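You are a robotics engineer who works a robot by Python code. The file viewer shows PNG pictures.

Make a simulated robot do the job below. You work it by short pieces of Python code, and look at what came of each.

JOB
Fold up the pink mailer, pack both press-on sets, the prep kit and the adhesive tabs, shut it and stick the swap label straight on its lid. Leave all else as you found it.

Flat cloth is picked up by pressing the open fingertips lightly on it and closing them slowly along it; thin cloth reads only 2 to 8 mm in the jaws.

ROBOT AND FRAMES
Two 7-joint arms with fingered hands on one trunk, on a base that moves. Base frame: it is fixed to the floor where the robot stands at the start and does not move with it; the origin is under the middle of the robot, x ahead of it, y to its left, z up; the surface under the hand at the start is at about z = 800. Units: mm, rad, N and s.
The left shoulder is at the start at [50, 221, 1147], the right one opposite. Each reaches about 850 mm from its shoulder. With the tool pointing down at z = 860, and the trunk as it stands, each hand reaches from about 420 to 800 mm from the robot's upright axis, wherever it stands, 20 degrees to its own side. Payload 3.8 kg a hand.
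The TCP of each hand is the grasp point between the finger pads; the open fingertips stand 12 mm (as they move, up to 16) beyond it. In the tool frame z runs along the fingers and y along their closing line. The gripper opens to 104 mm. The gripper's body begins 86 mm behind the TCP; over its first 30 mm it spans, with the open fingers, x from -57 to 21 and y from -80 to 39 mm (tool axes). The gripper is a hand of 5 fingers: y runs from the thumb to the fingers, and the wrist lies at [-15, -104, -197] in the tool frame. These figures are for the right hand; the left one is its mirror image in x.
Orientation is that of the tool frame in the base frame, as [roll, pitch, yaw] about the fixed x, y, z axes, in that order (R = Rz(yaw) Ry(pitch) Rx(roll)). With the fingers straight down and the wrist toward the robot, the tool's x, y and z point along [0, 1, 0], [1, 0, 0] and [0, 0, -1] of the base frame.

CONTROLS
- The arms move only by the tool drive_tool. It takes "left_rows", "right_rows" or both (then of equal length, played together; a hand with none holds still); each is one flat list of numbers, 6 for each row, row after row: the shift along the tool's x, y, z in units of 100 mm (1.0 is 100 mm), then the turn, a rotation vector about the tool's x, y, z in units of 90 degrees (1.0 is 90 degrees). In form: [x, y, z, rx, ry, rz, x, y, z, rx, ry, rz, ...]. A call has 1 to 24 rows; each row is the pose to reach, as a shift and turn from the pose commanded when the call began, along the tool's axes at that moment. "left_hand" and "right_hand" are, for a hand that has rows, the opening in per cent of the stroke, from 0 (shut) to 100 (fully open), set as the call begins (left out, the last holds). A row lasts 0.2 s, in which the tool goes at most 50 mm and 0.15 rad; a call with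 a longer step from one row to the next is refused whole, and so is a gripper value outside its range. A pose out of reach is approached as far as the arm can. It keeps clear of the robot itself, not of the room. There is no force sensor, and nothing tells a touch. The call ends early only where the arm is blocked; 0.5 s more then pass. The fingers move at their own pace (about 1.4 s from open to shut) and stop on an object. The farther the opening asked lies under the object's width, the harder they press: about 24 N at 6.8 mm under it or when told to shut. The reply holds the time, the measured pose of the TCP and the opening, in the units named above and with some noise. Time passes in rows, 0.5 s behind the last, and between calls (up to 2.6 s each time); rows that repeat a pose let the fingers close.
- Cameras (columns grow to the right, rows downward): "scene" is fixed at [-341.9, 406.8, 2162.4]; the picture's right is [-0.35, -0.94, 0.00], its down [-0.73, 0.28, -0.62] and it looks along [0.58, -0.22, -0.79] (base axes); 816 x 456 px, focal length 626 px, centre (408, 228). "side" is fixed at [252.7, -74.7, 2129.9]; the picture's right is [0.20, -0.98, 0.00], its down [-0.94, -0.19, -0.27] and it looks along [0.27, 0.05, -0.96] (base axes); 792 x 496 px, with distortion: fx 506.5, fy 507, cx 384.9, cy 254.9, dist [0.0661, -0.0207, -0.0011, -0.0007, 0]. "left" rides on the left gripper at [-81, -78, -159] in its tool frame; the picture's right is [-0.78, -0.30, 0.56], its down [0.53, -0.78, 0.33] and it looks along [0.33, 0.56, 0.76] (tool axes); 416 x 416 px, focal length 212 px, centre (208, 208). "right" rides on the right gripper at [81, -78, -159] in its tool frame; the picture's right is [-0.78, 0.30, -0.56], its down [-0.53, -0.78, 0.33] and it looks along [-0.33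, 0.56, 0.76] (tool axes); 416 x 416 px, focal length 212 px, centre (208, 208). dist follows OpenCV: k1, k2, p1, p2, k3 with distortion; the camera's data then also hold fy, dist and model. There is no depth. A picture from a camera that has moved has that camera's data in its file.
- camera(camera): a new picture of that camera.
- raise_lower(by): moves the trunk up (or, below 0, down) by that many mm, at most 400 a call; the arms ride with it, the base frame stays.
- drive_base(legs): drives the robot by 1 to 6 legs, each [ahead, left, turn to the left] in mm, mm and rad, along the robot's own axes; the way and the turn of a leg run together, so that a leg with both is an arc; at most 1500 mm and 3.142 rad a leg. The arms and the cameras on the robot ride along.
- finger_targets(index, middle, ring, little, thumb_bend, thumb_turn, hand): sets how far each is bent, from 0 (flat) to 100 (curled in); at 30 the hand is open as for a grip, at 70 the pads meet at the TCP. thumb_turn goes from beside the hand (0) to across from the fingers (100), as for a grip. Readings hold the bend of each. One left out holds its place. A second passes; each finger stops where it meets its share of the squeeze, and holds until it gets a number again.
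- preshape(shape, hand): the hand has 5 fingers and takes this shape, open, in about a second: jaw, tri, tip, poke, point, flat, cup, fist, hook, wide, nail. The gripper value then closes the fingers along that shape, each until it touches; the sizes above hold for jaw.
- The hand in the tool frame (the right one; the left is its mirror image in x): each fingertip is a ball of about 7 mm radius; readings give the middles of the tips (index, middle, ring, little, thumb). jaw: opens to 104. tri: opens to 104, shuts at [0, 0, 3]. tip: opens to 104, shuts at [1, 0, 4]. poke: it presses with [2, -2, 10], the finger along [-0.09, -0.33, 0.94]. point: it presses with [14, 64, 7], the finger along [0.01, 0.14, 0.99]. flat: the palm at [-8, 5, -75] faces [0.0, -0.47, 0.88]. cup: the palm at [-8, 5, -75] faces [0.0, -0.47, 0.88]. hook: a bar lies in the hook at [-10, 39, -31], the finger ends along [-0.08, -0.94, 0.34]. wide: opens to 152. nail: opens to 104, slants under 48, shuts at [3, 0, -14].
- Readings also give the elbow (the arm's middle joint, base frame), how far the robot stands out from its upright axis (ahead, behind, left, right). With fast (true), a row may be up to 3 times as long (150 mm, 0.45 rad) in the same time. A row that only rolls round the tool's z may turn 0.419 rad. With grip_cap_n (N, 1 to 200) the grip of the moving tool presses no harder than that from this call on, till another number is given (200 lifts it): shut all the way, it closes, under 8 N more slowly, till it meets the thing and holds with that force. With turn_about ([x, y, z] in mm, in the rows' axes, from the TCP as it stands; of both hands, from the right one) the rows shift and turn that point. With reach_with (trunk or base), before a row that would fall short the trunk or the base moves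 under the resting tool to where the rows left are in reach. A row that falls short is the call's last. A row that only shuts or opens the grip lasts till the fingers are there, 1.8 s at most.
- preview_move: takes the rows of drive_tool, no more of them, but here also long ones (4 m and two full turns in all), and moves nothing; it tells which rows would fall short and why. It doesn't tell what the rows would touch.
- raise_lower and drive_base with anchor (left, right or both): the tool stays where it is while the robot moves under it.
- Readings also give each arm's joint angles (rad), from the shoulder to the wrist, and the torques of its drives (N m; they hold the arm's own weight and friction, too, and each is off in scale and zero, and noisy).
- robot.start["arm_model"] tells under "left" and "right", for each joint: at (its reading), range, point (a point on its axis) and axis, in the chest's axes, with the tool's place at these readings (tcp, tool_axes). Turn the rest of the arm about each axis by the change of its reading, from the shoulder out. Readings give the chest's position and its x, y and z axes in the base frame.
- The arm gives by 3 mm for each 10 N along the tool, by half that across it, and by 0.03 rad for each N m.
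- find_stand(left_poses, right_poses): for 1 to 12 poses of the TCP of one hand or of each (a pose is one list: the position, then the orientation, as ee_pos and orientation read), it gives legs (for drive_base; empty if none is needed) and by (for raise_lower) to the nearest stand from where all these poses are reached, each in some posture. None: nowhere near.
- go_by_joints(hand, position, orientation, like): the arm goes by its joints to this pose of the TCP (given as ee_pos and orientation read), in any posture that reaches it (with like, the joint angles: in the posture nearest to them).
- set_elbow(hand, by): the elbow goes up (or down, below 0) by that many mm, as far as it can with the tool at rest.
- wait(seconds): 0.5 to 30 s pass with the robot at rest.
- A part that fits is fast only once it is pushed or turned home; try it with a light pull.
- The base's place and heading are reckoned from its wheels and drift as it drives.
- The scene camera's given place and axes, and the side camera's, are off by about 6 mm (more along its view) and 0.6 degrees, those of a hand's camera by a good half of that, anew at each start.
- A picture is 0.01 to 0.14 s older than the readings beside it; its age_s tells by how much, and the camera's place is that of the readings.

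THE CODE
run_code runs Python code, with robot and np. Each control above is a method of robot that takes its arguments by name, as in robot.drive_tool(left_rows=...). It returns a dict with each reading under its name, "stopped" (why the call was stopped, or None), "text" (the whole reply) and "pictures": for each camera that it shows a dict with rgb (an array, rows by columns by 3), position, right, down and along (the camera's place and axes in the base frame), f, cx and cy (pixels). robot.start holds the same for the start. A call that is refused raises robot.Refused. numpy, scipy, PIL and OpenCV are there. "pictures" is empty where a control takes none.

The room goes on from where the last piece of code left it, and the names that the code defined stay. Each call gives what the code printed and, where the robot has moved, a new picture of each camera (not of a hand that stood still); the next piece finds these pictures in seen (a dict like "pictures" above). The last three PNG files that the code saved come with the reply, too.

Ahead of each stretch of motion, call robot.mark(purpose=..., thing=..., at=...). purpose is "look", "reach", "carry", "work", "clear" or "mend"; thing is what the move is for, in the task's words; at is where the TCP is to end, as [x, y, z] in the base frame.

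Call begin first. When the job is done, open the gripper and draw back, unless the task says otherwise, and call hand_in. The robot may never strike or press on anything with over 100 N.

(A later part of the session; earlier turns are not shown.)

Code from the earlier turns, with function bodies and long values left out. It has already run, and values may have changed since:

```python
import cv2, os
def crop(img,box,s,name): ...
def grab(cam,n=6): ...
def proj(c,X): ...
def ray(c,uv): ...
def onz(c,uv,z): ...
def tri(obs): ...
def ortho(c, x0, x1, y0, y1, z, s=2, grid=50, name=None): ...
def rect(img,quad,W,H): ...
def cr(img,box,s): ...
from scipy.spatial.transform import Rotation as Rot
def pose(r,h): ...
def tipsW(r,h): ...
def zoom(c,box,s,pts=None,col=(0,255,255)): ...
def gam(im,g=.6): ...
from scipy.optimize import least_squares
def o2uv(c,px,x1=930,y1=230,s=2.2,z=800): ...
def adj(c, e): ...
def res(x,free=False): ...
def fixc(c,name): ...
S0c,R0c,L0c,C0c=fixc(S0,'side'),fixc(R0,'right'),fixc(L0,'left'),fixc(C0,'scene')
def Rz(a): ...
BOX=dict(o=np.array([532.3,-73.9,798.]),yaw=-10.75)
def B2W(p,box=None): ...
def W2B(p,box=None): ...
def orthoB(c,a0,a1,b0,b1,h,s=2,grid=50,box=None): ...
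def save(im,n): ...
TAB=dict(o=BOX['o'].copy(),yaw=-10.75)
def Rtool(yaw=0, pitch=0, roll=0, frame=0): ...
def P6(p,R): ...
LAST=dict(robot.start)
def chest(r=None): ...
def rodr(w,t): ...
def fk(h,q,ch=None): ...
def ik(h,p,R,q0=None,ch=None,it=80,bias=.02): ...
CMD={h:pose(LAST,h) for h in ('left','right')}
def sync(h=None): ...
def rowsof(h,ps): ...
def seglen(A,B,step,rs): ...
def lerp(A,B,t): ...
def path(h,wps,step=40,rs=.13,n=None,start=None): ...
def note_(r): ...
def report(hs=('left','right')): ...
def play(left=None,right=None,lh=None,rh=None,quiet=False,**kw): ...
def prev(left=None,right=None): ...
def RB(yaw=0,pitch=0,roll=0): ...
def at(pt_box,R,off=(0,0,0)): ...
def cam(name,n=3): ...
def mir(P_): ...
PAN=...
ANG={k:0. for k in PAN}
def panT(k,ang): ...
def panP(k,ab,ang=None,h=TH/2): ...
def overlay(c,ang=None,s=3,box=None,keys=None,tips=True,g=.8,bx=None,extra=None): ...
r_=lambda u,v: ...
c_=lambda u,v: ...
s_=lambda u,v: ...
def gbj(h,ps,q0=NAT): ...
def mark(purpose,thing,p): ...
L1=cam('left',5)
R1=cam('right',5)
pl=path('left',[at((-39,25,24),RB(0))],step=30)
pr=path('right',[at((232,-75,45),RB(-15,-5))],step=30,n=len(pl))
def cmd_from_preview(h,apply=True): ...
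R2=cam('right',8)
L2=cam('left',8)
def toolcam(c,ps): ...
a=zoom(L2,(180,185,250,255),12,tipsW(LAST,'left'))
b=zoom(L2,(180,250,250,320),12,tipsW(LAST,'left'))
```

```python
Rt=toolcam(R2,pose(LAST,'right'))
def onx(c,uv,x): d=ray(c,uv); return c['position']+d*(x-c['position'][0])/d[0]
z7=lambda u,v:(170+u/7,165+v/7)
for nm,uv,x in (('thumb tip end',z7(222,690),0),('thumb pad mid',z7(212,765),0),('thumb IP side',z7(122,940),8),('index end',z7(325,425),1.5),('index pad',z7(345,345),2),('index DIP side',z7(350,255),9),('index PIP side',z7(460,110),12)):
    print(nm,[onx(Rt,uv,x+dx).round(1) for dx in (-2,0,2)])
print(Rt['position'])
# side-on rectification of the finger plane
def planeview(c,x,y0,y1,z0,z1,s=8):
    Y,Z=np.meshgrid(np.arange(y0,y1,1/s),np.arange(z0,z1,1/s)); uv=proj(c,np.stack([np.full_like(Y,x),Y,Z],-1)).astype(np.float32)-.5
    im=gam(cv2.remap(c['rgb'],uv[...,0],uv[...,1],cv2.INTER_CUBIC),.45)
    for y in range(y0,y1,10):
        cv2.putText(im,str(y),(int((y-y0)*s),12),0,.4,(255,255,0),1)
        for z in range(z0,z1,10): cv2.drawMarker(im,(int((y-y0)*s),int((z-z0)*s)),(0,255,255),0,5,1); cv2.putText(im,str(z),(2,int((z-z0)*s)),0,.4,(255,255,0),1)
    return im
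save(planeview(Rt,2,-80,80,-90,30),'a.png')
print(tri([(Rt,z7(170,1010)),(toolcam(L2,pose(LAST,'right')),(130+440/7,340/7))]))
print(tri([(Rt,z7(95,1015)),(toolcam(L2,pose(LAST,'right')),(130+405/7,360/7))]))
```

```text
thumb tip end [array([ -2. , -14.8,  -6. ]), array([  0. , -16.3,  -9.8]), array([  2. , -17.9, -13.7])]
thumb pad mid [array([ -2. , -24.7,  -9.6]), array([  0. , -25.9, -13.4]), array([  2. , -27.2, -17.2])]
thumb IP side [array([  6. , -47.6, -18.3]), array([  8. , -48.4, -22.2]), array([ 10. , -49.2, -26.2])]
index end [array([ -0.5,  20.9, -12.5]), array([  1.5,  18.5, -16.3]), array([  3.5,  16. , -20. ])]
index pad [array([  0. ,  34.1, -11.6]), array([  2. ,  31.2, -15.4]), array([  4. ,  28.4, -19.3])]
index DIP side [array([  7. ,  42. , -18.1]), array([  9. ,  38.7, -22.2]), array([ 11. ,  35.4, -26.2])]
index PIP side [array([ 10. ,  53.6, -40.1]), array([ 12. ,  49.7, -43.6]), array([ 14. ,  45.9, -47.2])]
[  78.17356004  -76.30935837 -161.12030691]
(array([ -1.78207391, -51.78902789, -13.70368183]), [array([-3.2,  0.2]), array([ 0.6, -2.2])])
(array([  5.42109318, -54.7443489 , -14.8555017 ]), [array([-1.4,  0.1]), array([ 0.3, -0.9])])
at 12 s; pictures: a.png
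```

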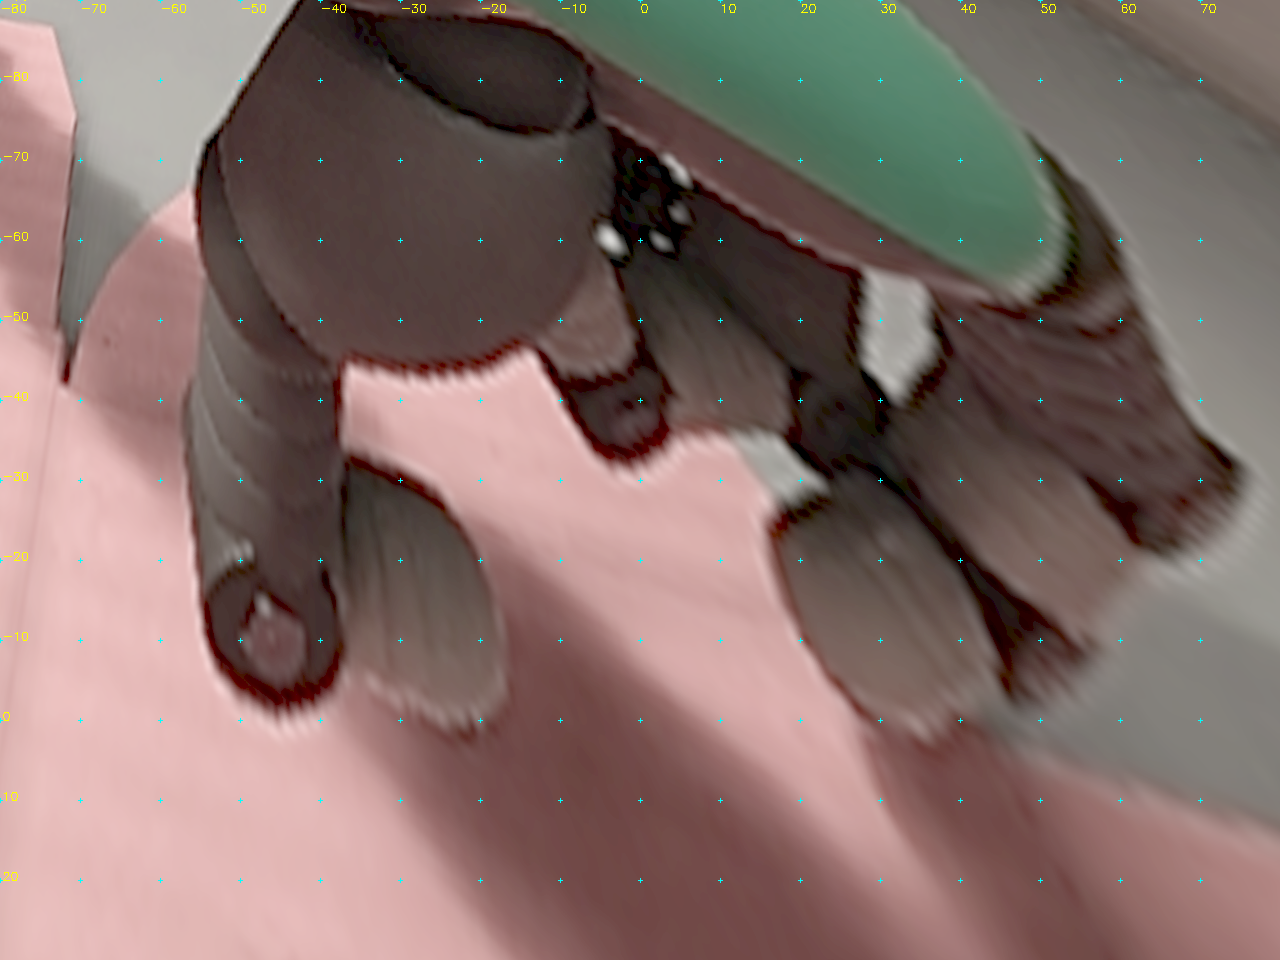

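```python
def mv(h,d,R=None,**k):
    p,R0_=CMD[h]; return path(h,[(p+Rz(BOX['yaw'])@np.array(d,float),R0_ if R is None else R)],**k)
print(W2B(CMD['left'][0]))
mark('work','pink mailer (hold its base)',B2W((-39,24,11)))
play(mv('left',(0,0,-13),step=5))
print(LAST['left_fingertips'])
```

```text
[-38.20573696  24.05541056  22.31267694]
["left joints allow a turn about the tool's z of: [3.665, -1.92]"]
left box [-37.8  23.3  16. ] err(box ax) [ 0.4 -0.8  6.7] rot [-0.5 -0.3 -0. ] open 47.0 q [ 1.23  0.36 -1.19  1.94  0.5  -1.61  1.11] tq [7.57, 1.2, 1.51, 1.71, -0.12, -0.35, 0.16]
   tips box [[-6.8, 17.6, 12.5], [-7.7, 33.9, 11.9], [-6.1, 50.0, 15.9], [-4.8, 64.8, 27.5], [-69.8, 22.4, 12.9]] bend [52.0, 52.0, 52.0, 52.0, 52.0, 100.0]
[[-5.7, 31.0, 3.7], [10.6, 30.1, 4.1], [26.7, 31.8, -0.1], [41.3, 33.2, -11.8], [-0.7, -32.0, 3.0]]
at 13 s; pictures: scene, left, side
```

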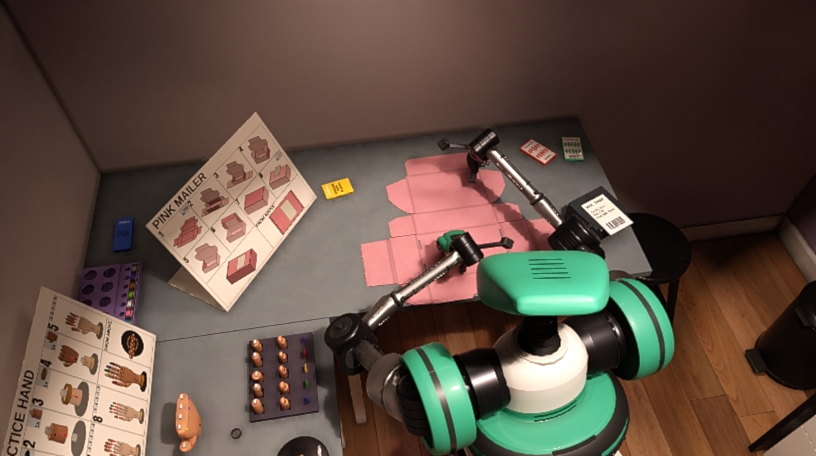

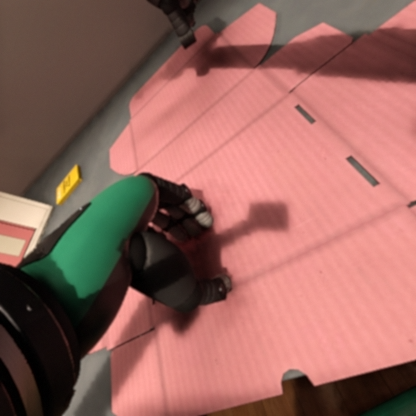

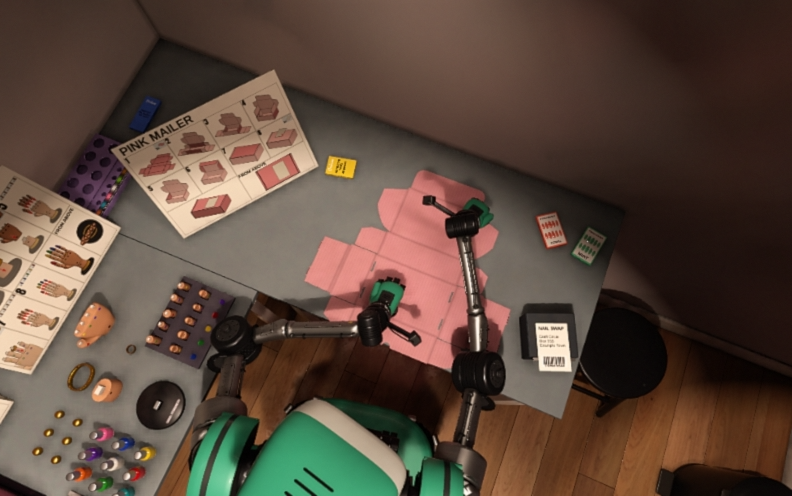

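```python
pl=mv('left',(-30,55,0.5),step=12)
mark('carry','pink mailer',pl[-1])
play(pl)
L3=cam('left'); save(overlay(L3,s=2.5,bx=dict(o=B2W((-30,55,0)),yaw=BOX['yaw'])),'a.png')
```

```text
["left joints allow a turn about the tool's z of: [4.014, -1.745]"]
left box [-65.2  75.8  16.6] err(box ax) [ 3.  -3.3  6.8] rot [-0.3 -0.4 -0.2] open 47.9 q [ 1.18  0.56 -1.15  2.12  0.55 -1.59  1.1 ] tq [6.34, 4.34, -0.18, 1.67, 0.23, -1.55, 0.04]
   tips box [[-35.5, 69.4, 13.2], [-36.8, 86.7, 12.8], [-33.4, 102.5, 16.7], [-32.0, 117.1, 28.3], [-98.1, 75.3, 13.1]] bend [52.0, 53.0, 52.0, 52.0, 50.0, 100.0]
at 15 s; pictures: scene, left, side, a.png
```

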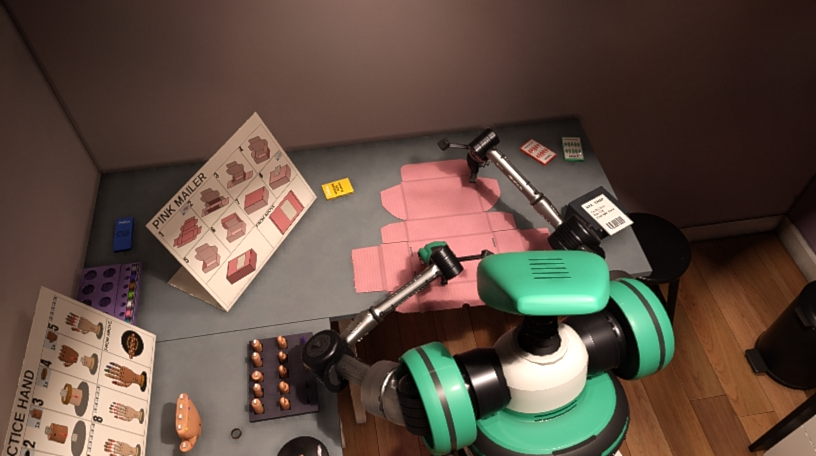

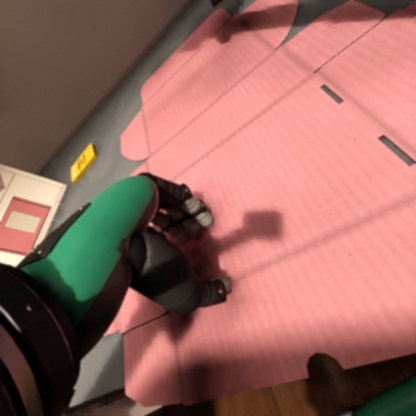

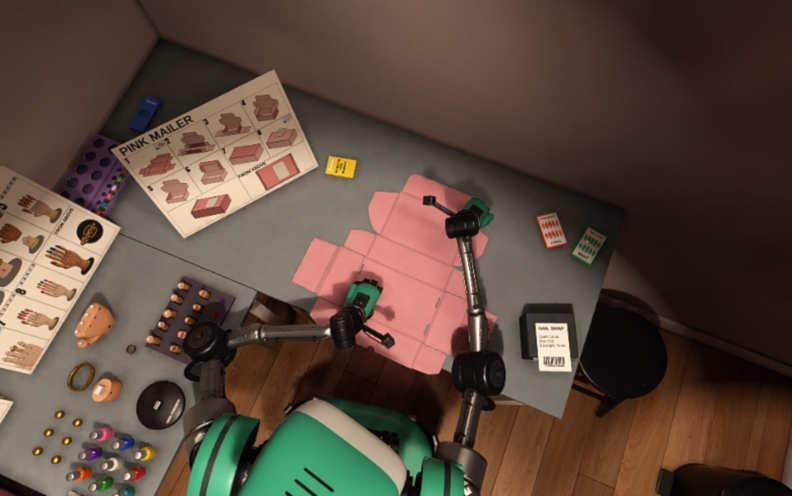

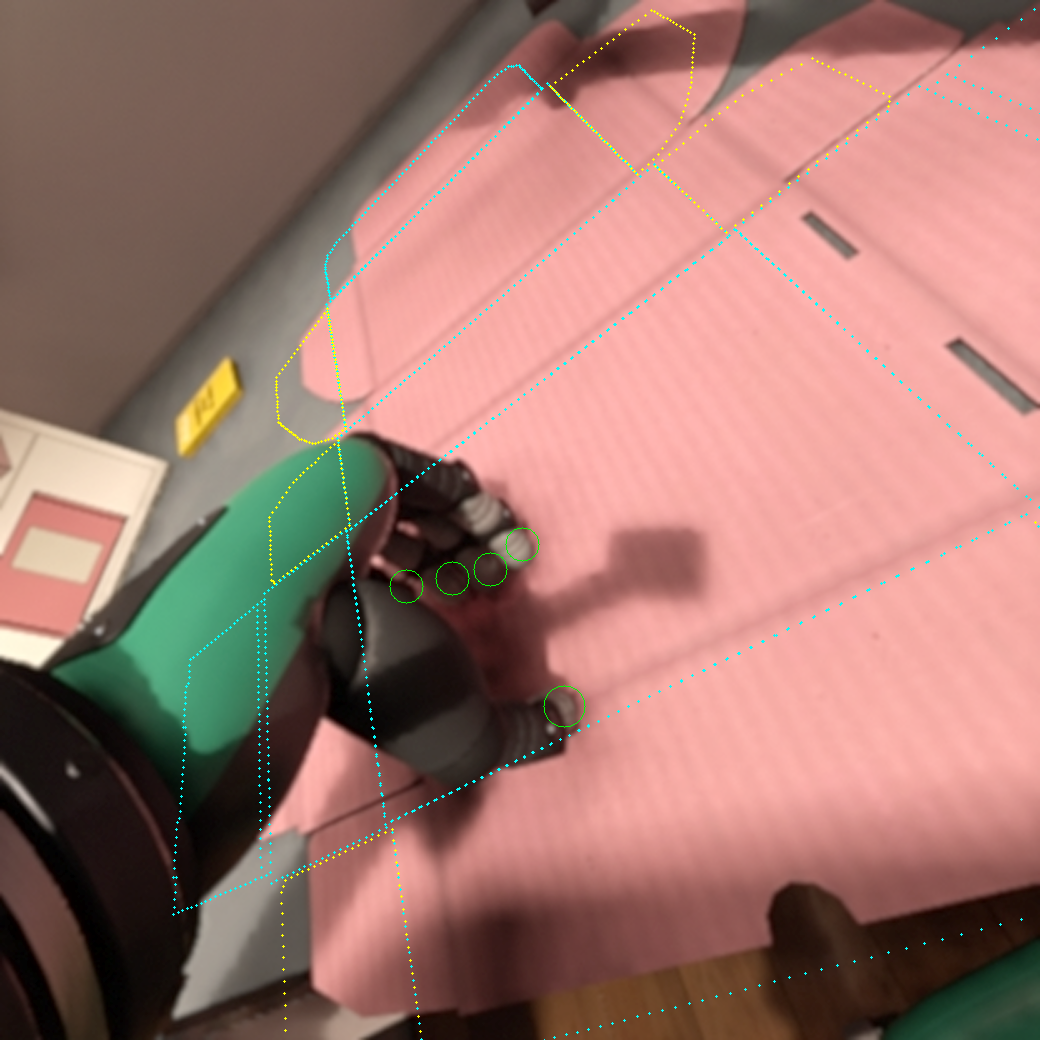

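```python
from scipy.ndimage import map_coordinates
def pinkness(c):
    I=c['rgb'].astype(np.float32)+4; return cv2.GaussianBlur((I[...,0]-I[...,1])/(I[...,0]+I[...,1]+40)*np.clip((I[...,0]-45)/40,0,1),(0,0),.6)
def freeedges(keys,ds=6):
    out=[]
    for k in keys:
        Q=np.array(PAN[k][3],float); cen=Q.mean(0)
        for A,B in zip(Q,np.roll(Q,-1,0)):
            L=np.linalg.norm(B-A); t=(B-A)/L; n=np.array([t[1],-t[0]]); n*=np.sign((A-cen)@n)
            for s in np.arange(3,L-2,ds):
                p=A+t*s; q=p+n*4
                if not any(cv2.pointPolygonTest(np.float32(PAN[j][3]),(float(q[0]),float(q[1])),False)>0 for j in PAN): out.append((k,p,n))
    return out
def fitedges(cams,keys=None,free=(),pose_=True,rng=(12,6,3,2),ang=None,box=None,verbose=True):
    ang=dict(ang or ANG); box=dict(box or BOX); E=freeedges(keys or list(PAN)); ks=[e[0] for e in E]; Pp=np.array([e[1] for e in E]); Nn=np.array([e[2] for e in E])
    def model(x,P_):
        b=dict(o=np.array([x[0],x[1],box['o'][2]]),yaw=x[2]); a=dict(ang); a.update(zip(free,x[3:])); X=np.zeros((len(P_),3))
        for k in set(ks): m=np.array([j==k for j in ks]); X[m]=panP(k,P_[m],a)
        return B2W(X,b)
    x=np.r_[box['o'][:2],box['yaw'],[ang[k] for k in free]]; x00=x.copy(); pk=[pinkness(c) for c in cams]
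    for rg in rng:
        M=[]
        X=model(x,Pp); Xn=model(x,Pp+Nn); Xt=model(x,Pp+Nn[:,::-1]*[1,-1])
        for c,I in zip(cams,pk):
            d=(X-c['position'])@c['along']; u=proj(c,X); t=proj(c,Xt)-u; t/=np.linalg.norm(t,axis=1)[:,None]+1e-9; n=t[:,::-1]*[1,-1]; n*=np.sign(((proj(c,Xn)-u)*n).sum(1))[:,None]
            sc=c['f']/np.maximum(d,30); r=np.maximum(rg*sc,1.5); s=np.linspace(-1,1,41)[None]*r[:,None]
            smp=lambda o:map_coordinates(I,[u[:,1,None]+n[:,1,None]*(s+o)-.5,u[:,0,None]+n[:,0,None]*(s+o)-.5],order=1,mode='nearest')
            g=smp(-1)-smp(1); j=g.argmax(1); ok=(d>40)&(u>3).all(1)&(u<np.array(I.shape[::-1])-3).all(1)&(g.max(1)>.04)&(j>0)&(j<40)
            M.append((c,ok,u+n*s[np.arange(len(j)),j][:,None],n))
        def rs(x):
            X=model(x,Pp); r=[(((proj(c,X[ok])-u[ok])*n[ok]).sum(1))*(1 if c.get('name') in('left','right') else .7) for c,ok,u,n in M]
            return np.concatenate(r+[(x[:3]-x00[:3])*(.01 if pose_ else 100),(x[3:]-x00[3:])*.01])
        sol=least_squares(rs,x,loss='cauchy',f_scale=.7); x=sol.x
    box=dict(o=np.array([x[0],x[1],box['o'][2]]),yaw=x[2]); ang.update(zip(free,x[3:]))
    if verbose: print('fit',box['o'].round(1),round(x[2],2),{k:round(ang[k],1) for k in free},'n',[int(m[1].sum()) for m in M],'med',np.median(np.abs(sol.fun)).round(2))
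    return box,ang
S3=cam('side'); R3=cam('right'); C3=cam('scene')
g=dict(o=B2W((-20,30,0)),yaw=BOX['yaw'])
for cs in ([S3],[C3],[L3],[R3]): fitedges(cs,box=g)
nb,_=fitedges([S3,L3,R3],box=g); print(W2B(nb['o'],TAB)); BOX.update(nb)
save(overlay(R3,s=2.5),'a.png')
print(LAST['left_elbow'],W2B(LAST['left_elbow'],TAB))
# practice finger tops
print(tri([(S0c,proj(S0c,B2W((-201,566,0),TAB))),(C0c,proj(C0c,B2W((-178,556,0),TAB)))]))
```

```text
fit [515.7 -40.6 798. ] -12.75 {} n [218] med 0.29
fit [516.1 -41.  798. ] -12.61 {} n [256] med 0.32
fit [515.9 -42.2 798. ] -11.99 {} n [116] med 0.98
fit [516.8 -40.3 798. ] -13.16 {} n [70] med 0.3
fit [516.  -40.9 798. ] -12.64 {} n [219, 103, 66] med 0.47
[-22.11835544  29.36800265   0.        ]
[297.3, 356.1, 925.9] [-311.08117895  378.62052256  127.9       ]
(array([435.09177068, 501.61608618, 840.83391988]), [array([-0.3, -0.3]), array([0.4, 0.2])])
at 15 s; pictures: a.png
```

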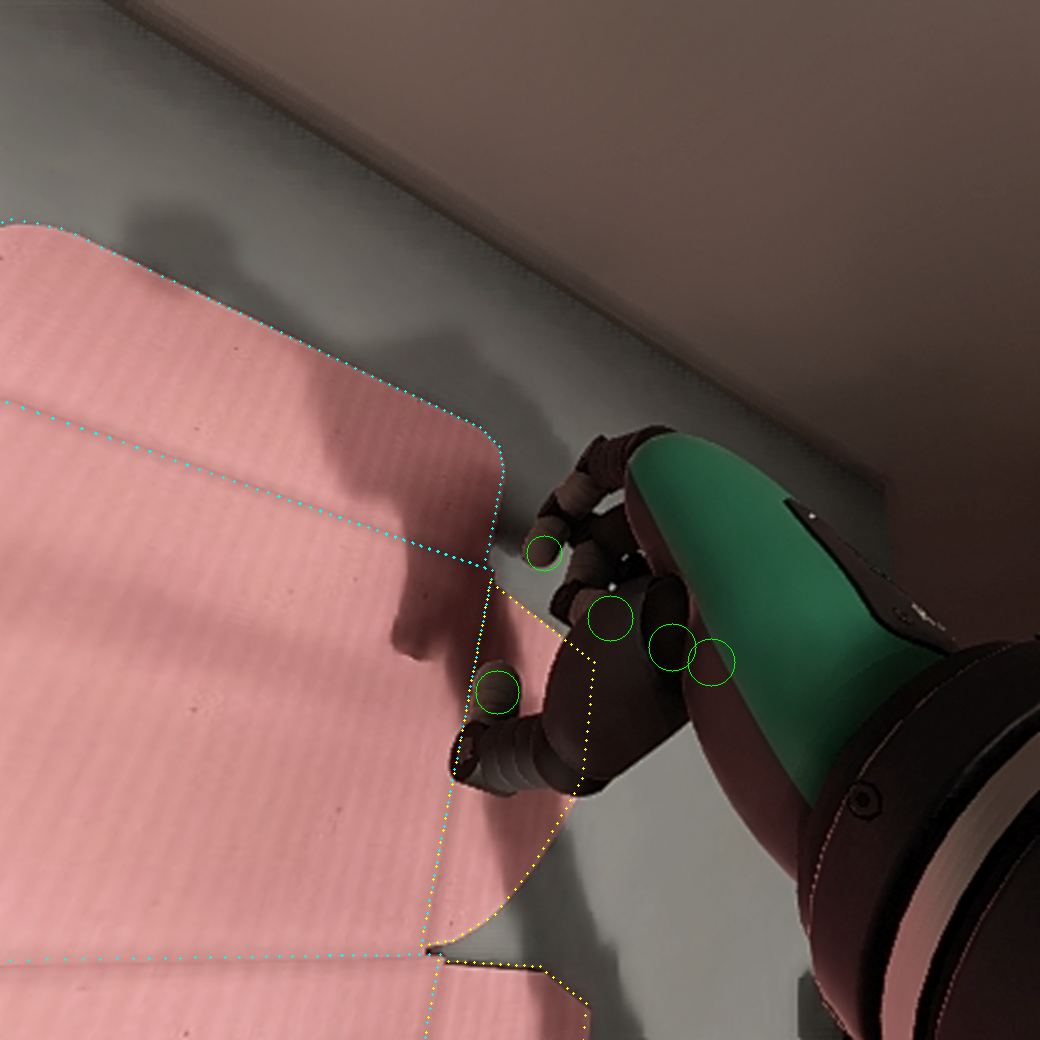

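```python
IDX=np.array(LAST['right_fingertips'][0]); Rs=RB(-17,-3)
ne=np.array([.946,-.325,0]); E0=np.array([276.6,-132,0])
p1=at(E0+ne*16+[0,0,22],Rs,IDX); p2=at(E0+ne*16+[0,0,7.5],Rs,IDX)
mark('reach','pink mailer (lid flap)',p2)
pr=path('right',[p1+(25,),p2+(5,)]); pl=mv('left',(2.5,-3,0),n=len(pr))
play(pl,pr)
R4=cam('right'); save(overlay(R4,s=7,box=(150,150,290,330),g=.5),'a.png')
```

```text
["left joints allow a turn about the tool's z of: [4.014, -1.745]", "right joints allow a turn about the tool's z of: [0.524, -1.222]"]
left box [-43.4  46.7  17. ] err(box ax) [1.8 1.5 7.2] rot [-0.2 -0.5 -0. ] open 43.1 q [ 1.18  0.56 -1.15  2.12  0.54 -1.59  1.1 ] tq [6.54, 1.18, -0.28, 2.42, 0.52, -0.21, 0.23]
   tips box [[-16.6, 42.0, 14.0], [-13.9, 58.8, 13.5], [-12.6, 74.5, 17.2], [-11.8, 89.2, 28.8], [-68.8, 46.7, 14.4]] bend [56.0, 54.0, 52.0, 52.0, 53.0, 100.0]
right box [ 266.6 -131.4   -3.5] err(box ax) [ 0.7 -1.3  0.3] rot [ 0.1  0.1 -0.1] open 40.1 q [ 1.33  0.26 -0.7   0.88  0.3  -1.36  0.85] tq [16.65, 0.41, 4.54, 5.04, -0.47, 0.44, -0.07]
   tips box [[292.6, -138.3, 8.7], [263.0, -139.9, 43.4], [255.9, -154.3, 53.9], [252.6, -163.7, 59.5], [240.8, -121.2, 12.7]] bend [65.0, 93.0, 95.0, 96.0, 44.0, 100.0]
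at 17 s; pictures: scene, right, left, side, a.png
```

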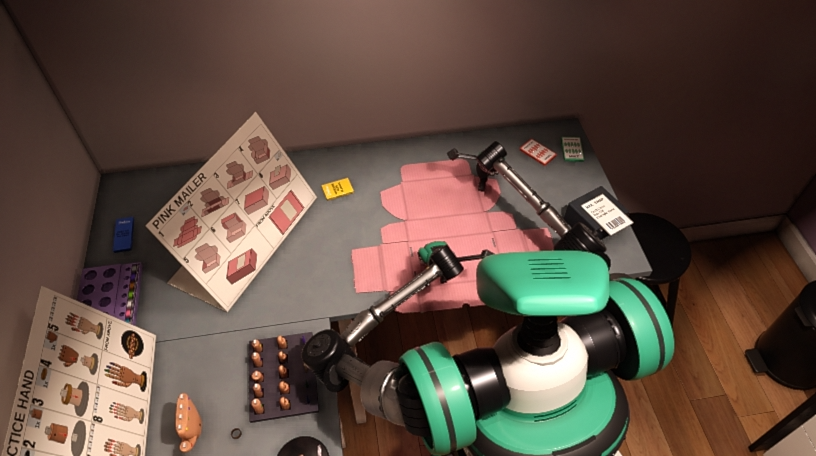

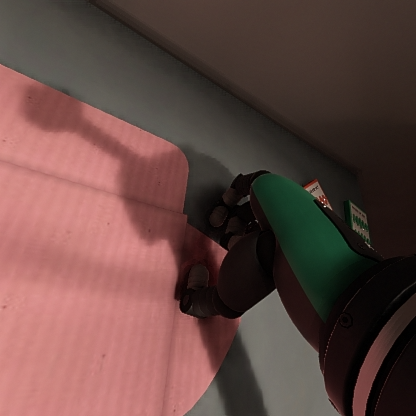

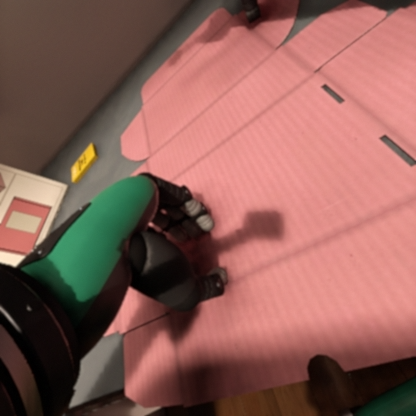

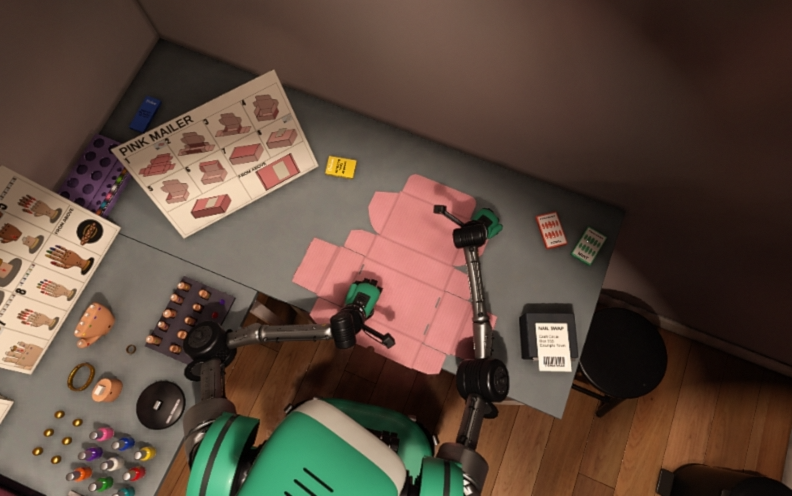

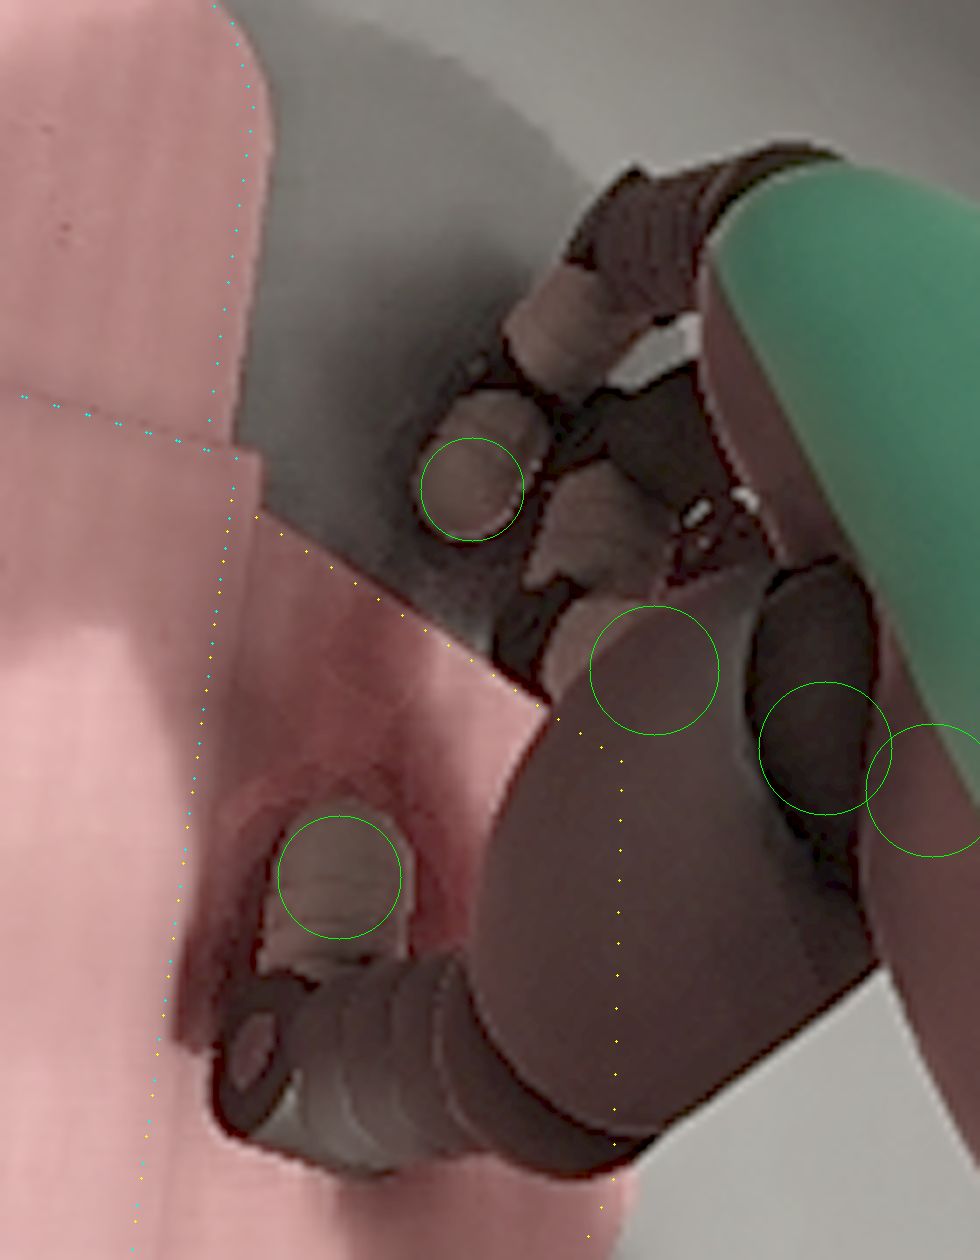

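```python
play(right=mv('right',(0,0,-3),step=3)); print(LAST['right_fingertips'])
```

```text
["right joints allow a turn about the tool's z of: [0.524, -1.222]"]
right box [ 266.8 -131.3   -4. ] err(box ax) [ 1.  -1.1  2.8] rot [-0.1 -0.1 -0.1] open 40.7 q [ 1.33  0.26 -0.69  0.88  0.3  -1.35  0.85] tq [14.28, 0.67, 4.09, 3.44, -0.28, 0.23, -0.12]
   tips box [[293.9, -137.9, 8.3], [263.0, -139.7, 42.9], [255.9, -154.0, 53.4], [252.5, -163.5, 59.0], [240.6, -121.9, 12.3]] bend [65.0, 93.0, 95.0, 96.0, 44.0, 100.0]
[[1.6, 27.2, -13.7], [-9.2, -3.5, -46.8], [-25.0, -6.6, -57.1], [-35.0, -7.3, -62.7], [1.2, -28.6, -14.9]]
at 18 s; pictures: scene, side
```

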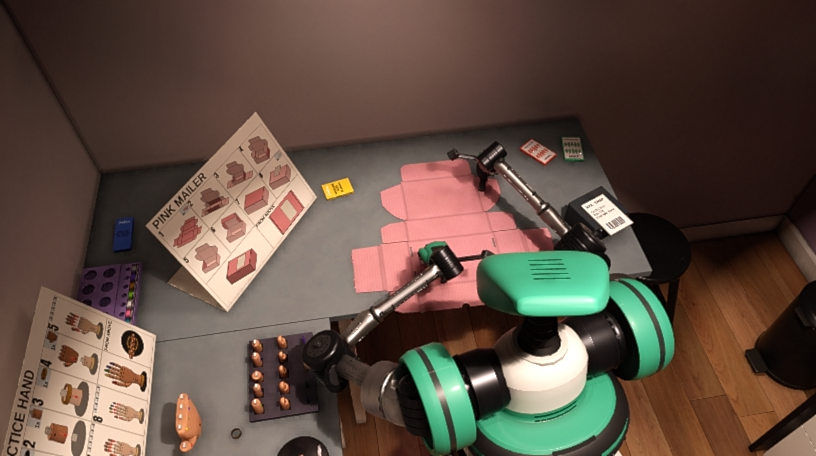

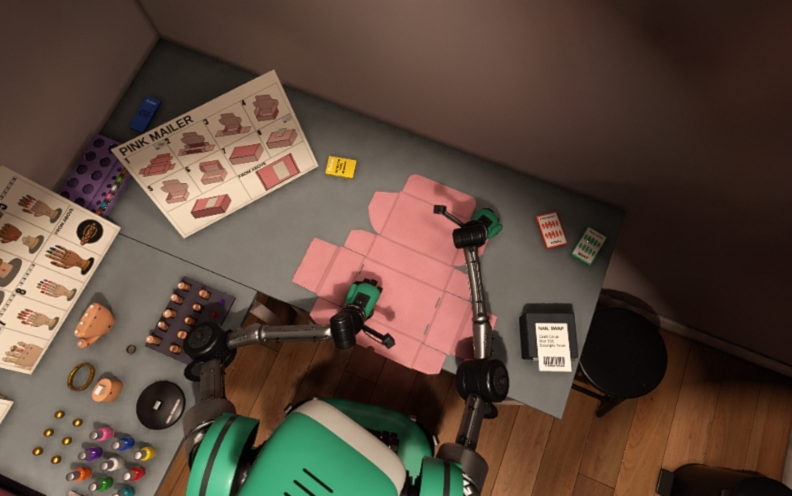

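```python
nb,_=fitedges([cam('side'),cam('right')],rng=(5,3,2)); BOX.update(nb)
tip=W2B(tipsW(LAST,'right')[0]); d=(tip-E0)@ne; print(tip,d)
mark('work','pink mailer (back wall and lid)',B2W((250,-128,10)))
play(right=mv('right',-ne*(d+2),step=5)); print(LAST['right_fingertips'])
R5=cam('right')
play(right=mv('right',np.array([-1,0,16]),step=4)); print(LAST['right_fingertips'])
R6=cam('right')
save(np.hstack([overlay(R5,s=6,box=(150,150,290,330),g=.5,tips=False),overlay(R6,s=6,box=(150,150,290,330),g=.5)]),'a.png')
```

```text
fit [515.2 -41.3 798. ] -12.93 {} n [242, 56] med 0.38
[ 295.31228285 -135.9524632     8.33478903] 18.986370117492417
["right joints allow a turn about the tool's z of: [0.698, -1.396]"]
right box [ 250.9 -123.1   -3.3] err(box ax) [ 3.5 -1.7  3.5] rot [-0.1 -0.5 -0.1] open 45.5 q [ 1.27  0.3  -0.69  1.02  0.28 -1.42  0.89] tq [11.82, -1.56, 2.97, 3.7, 0.88, -0.94, -0.25]
   tips box [[281.2, -130.8, 8.7], [246.5, -131.9, 44.7], [239.7, -146.0, 54.0], [236.3, -155.4, 59.6], [226.1, -114.7, 12.3]] bend [60.0, 93.0, 95.0, 96.0, 42.0, 100.0]
[[1.4, 30.7, -13.3], [-9.5, -3.7, -47.9], [-25.0, -6.6, -57.1], [-35.0, -7.3, -62.7], [0.9, -26.8, -14.4]]
["right joints allow a turn about the tool's z of: [0.698, -1.396]"]
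right box [ 248.1 -122.3    8.7] err(box ax) [ 1.8 -0.9 -0.5] rot [ 0.  -0.1 -0.1] open 45.5 q [ 1.29  0.3  -0.68  1.03  0.29 -1.45  0.88] tq [16.32, -0.89, 4.58, 5.46, 0.2, 0.19, -0.16]
   tips box [[277.8, -129.8, 20.7], [243.6, -130.6, 55.8], [235.6, -144.7, 64.7], [234.1, -154.7, 71.7], [222.6, -113.2, 24.7]] bend [60.0, 93.0, 95.0, 96.0, 43.0, 100.0]
[[1.4, 29.9, -13.6], [-9.2, -4.3, -46.9], [-25.0, -8.4, -55.7], [-35.0, -7.3, -62.7], [1.4, -27.9, -14.6]]
at 21 s; pictures: scene, right, side, a.png
```

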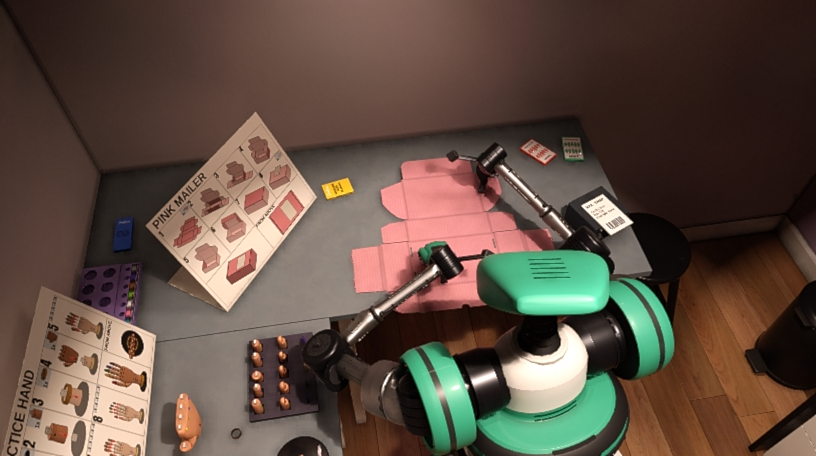

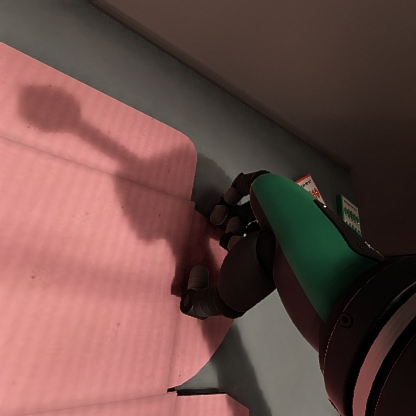

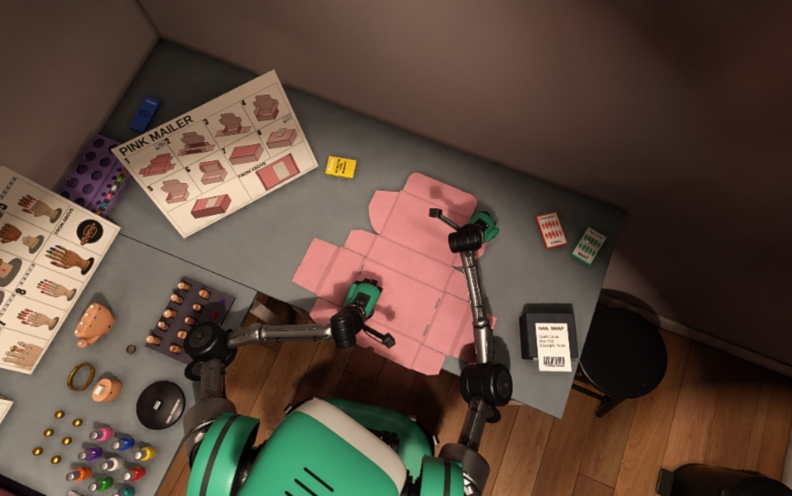

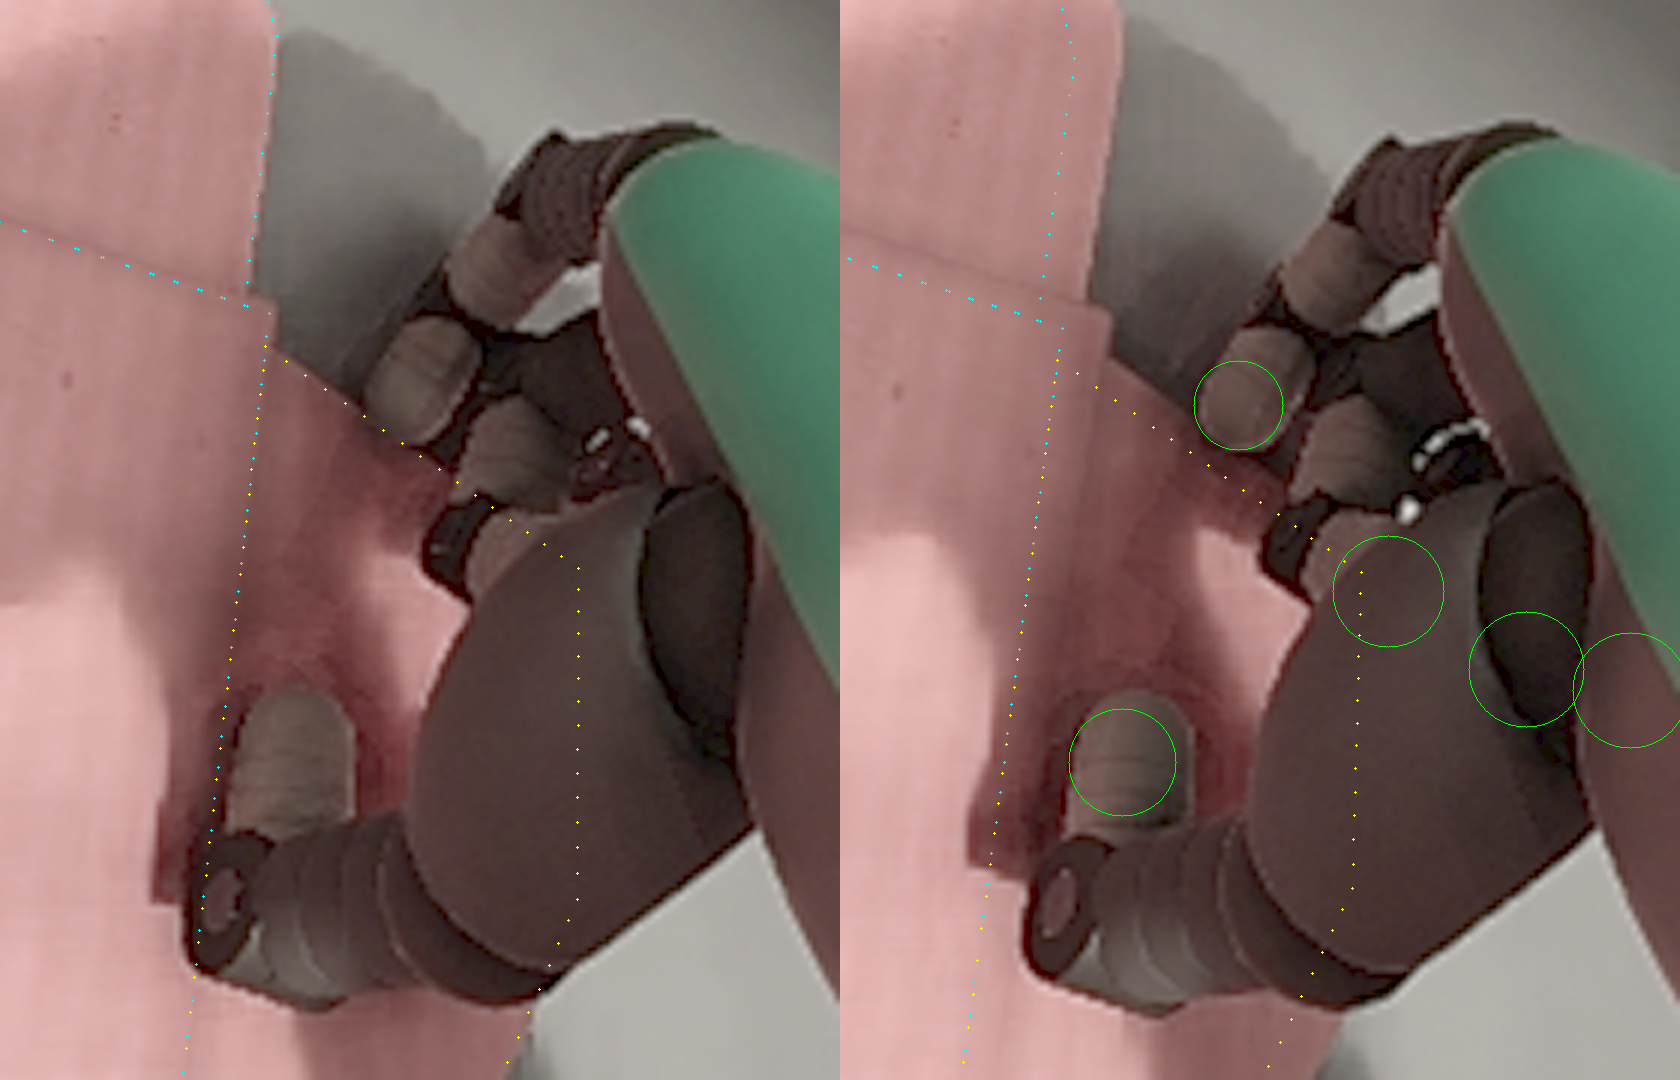

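```python
S=cam('side'); C=cam('scene'); L=cam('left')
nb,na=fitedges([S,C,R6,L],free=('back','lid'),ang={**ANG,'back':3.3},rng=(5,3,2))
def rotB(ps,pt,axis,deg,frac=1,off=(0,0,0)):
    # turn the tool point 'off' about a line in the box frame; the tool itself turns by frac of it
    p,R=ps; w=Rz(BOX['yaw'])@np.array(axis,float); c=B2W(pt); off=np.asarray(off,float)
    t=c+rodr(w,np.radians(deg))@(p+R@off-c); R2=rodr(w,np.radians(deg*frac))@R
    return (t-R2@off,R2)
NAILI=IDX+[0,-2,8]
pr=[rotB(CMD['right'],(74.2,0,1),(0,-1,0),d,.6,NAILI) for d in np.linspace(0,18,7)[1:]]
mark('work','pink mailer (back wall and lid)',pr[-1])
play(right=pr); print(LAST['right_fingertips'])
S=cam('side'); C=cam('scene'); L=cam('left'); R7=cam('right')
nb,na=fitedges([S,C,R7,L],free=('back','lid'),ang={**ANG,'back':21},rng=(15,8,3,2))
save(np.hstack([overlay(R7,na,s=2.2,bx=nb),overlay(L,na,s=2.2,bx=nb)]),'a.png')
```

```text
fit [513.2 -40.7 798. ] -13.1 {'back': np.float64(2.9), 'lid': np.float64(0.8)} n [237, 245, 60, 136] med 0.41
["right joints allow a turn about the tool's z of: [1.047, -1.92]"]
right box [ 237.3 -124.9   66.3] err(box ax) [ 3.1 -3.4  1.6] rot [-0.2 -0.1 -0.1] open 40.8 q [ 1.23  0.41 -0.7   1.36  0.22 -1.51  0.98] tq [13.29, -1.89, 4.15, 5.98, 0.96, -0.01, -0.21]
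   tips box [[261.1, -131.8, 84.0], [224.1, -133.0, 111.7], [215.6, -147.1, 117.6], [211.7, -157.1, 125.6], [209.2, -115.7, 77.2]] bend [65.0, 93.0, 95.0, 96.0, 43.0, 100.0]
[[1.1, 26.9, -14.3], [-9.2, -4.3, -46.9], [-24.8, -7.5, -54.1], [-35.0, -7.3, -62.7], [1.4, -27.9, -14.6]]
fit [513.  -38.7 798. ] -12.98 {'back': np.float64(14.7), 'lid': np.float64(10.0)} n [214, 228, 49, 105] med 0.37
at 23 s; pictures: scene, right, side, a.png
```

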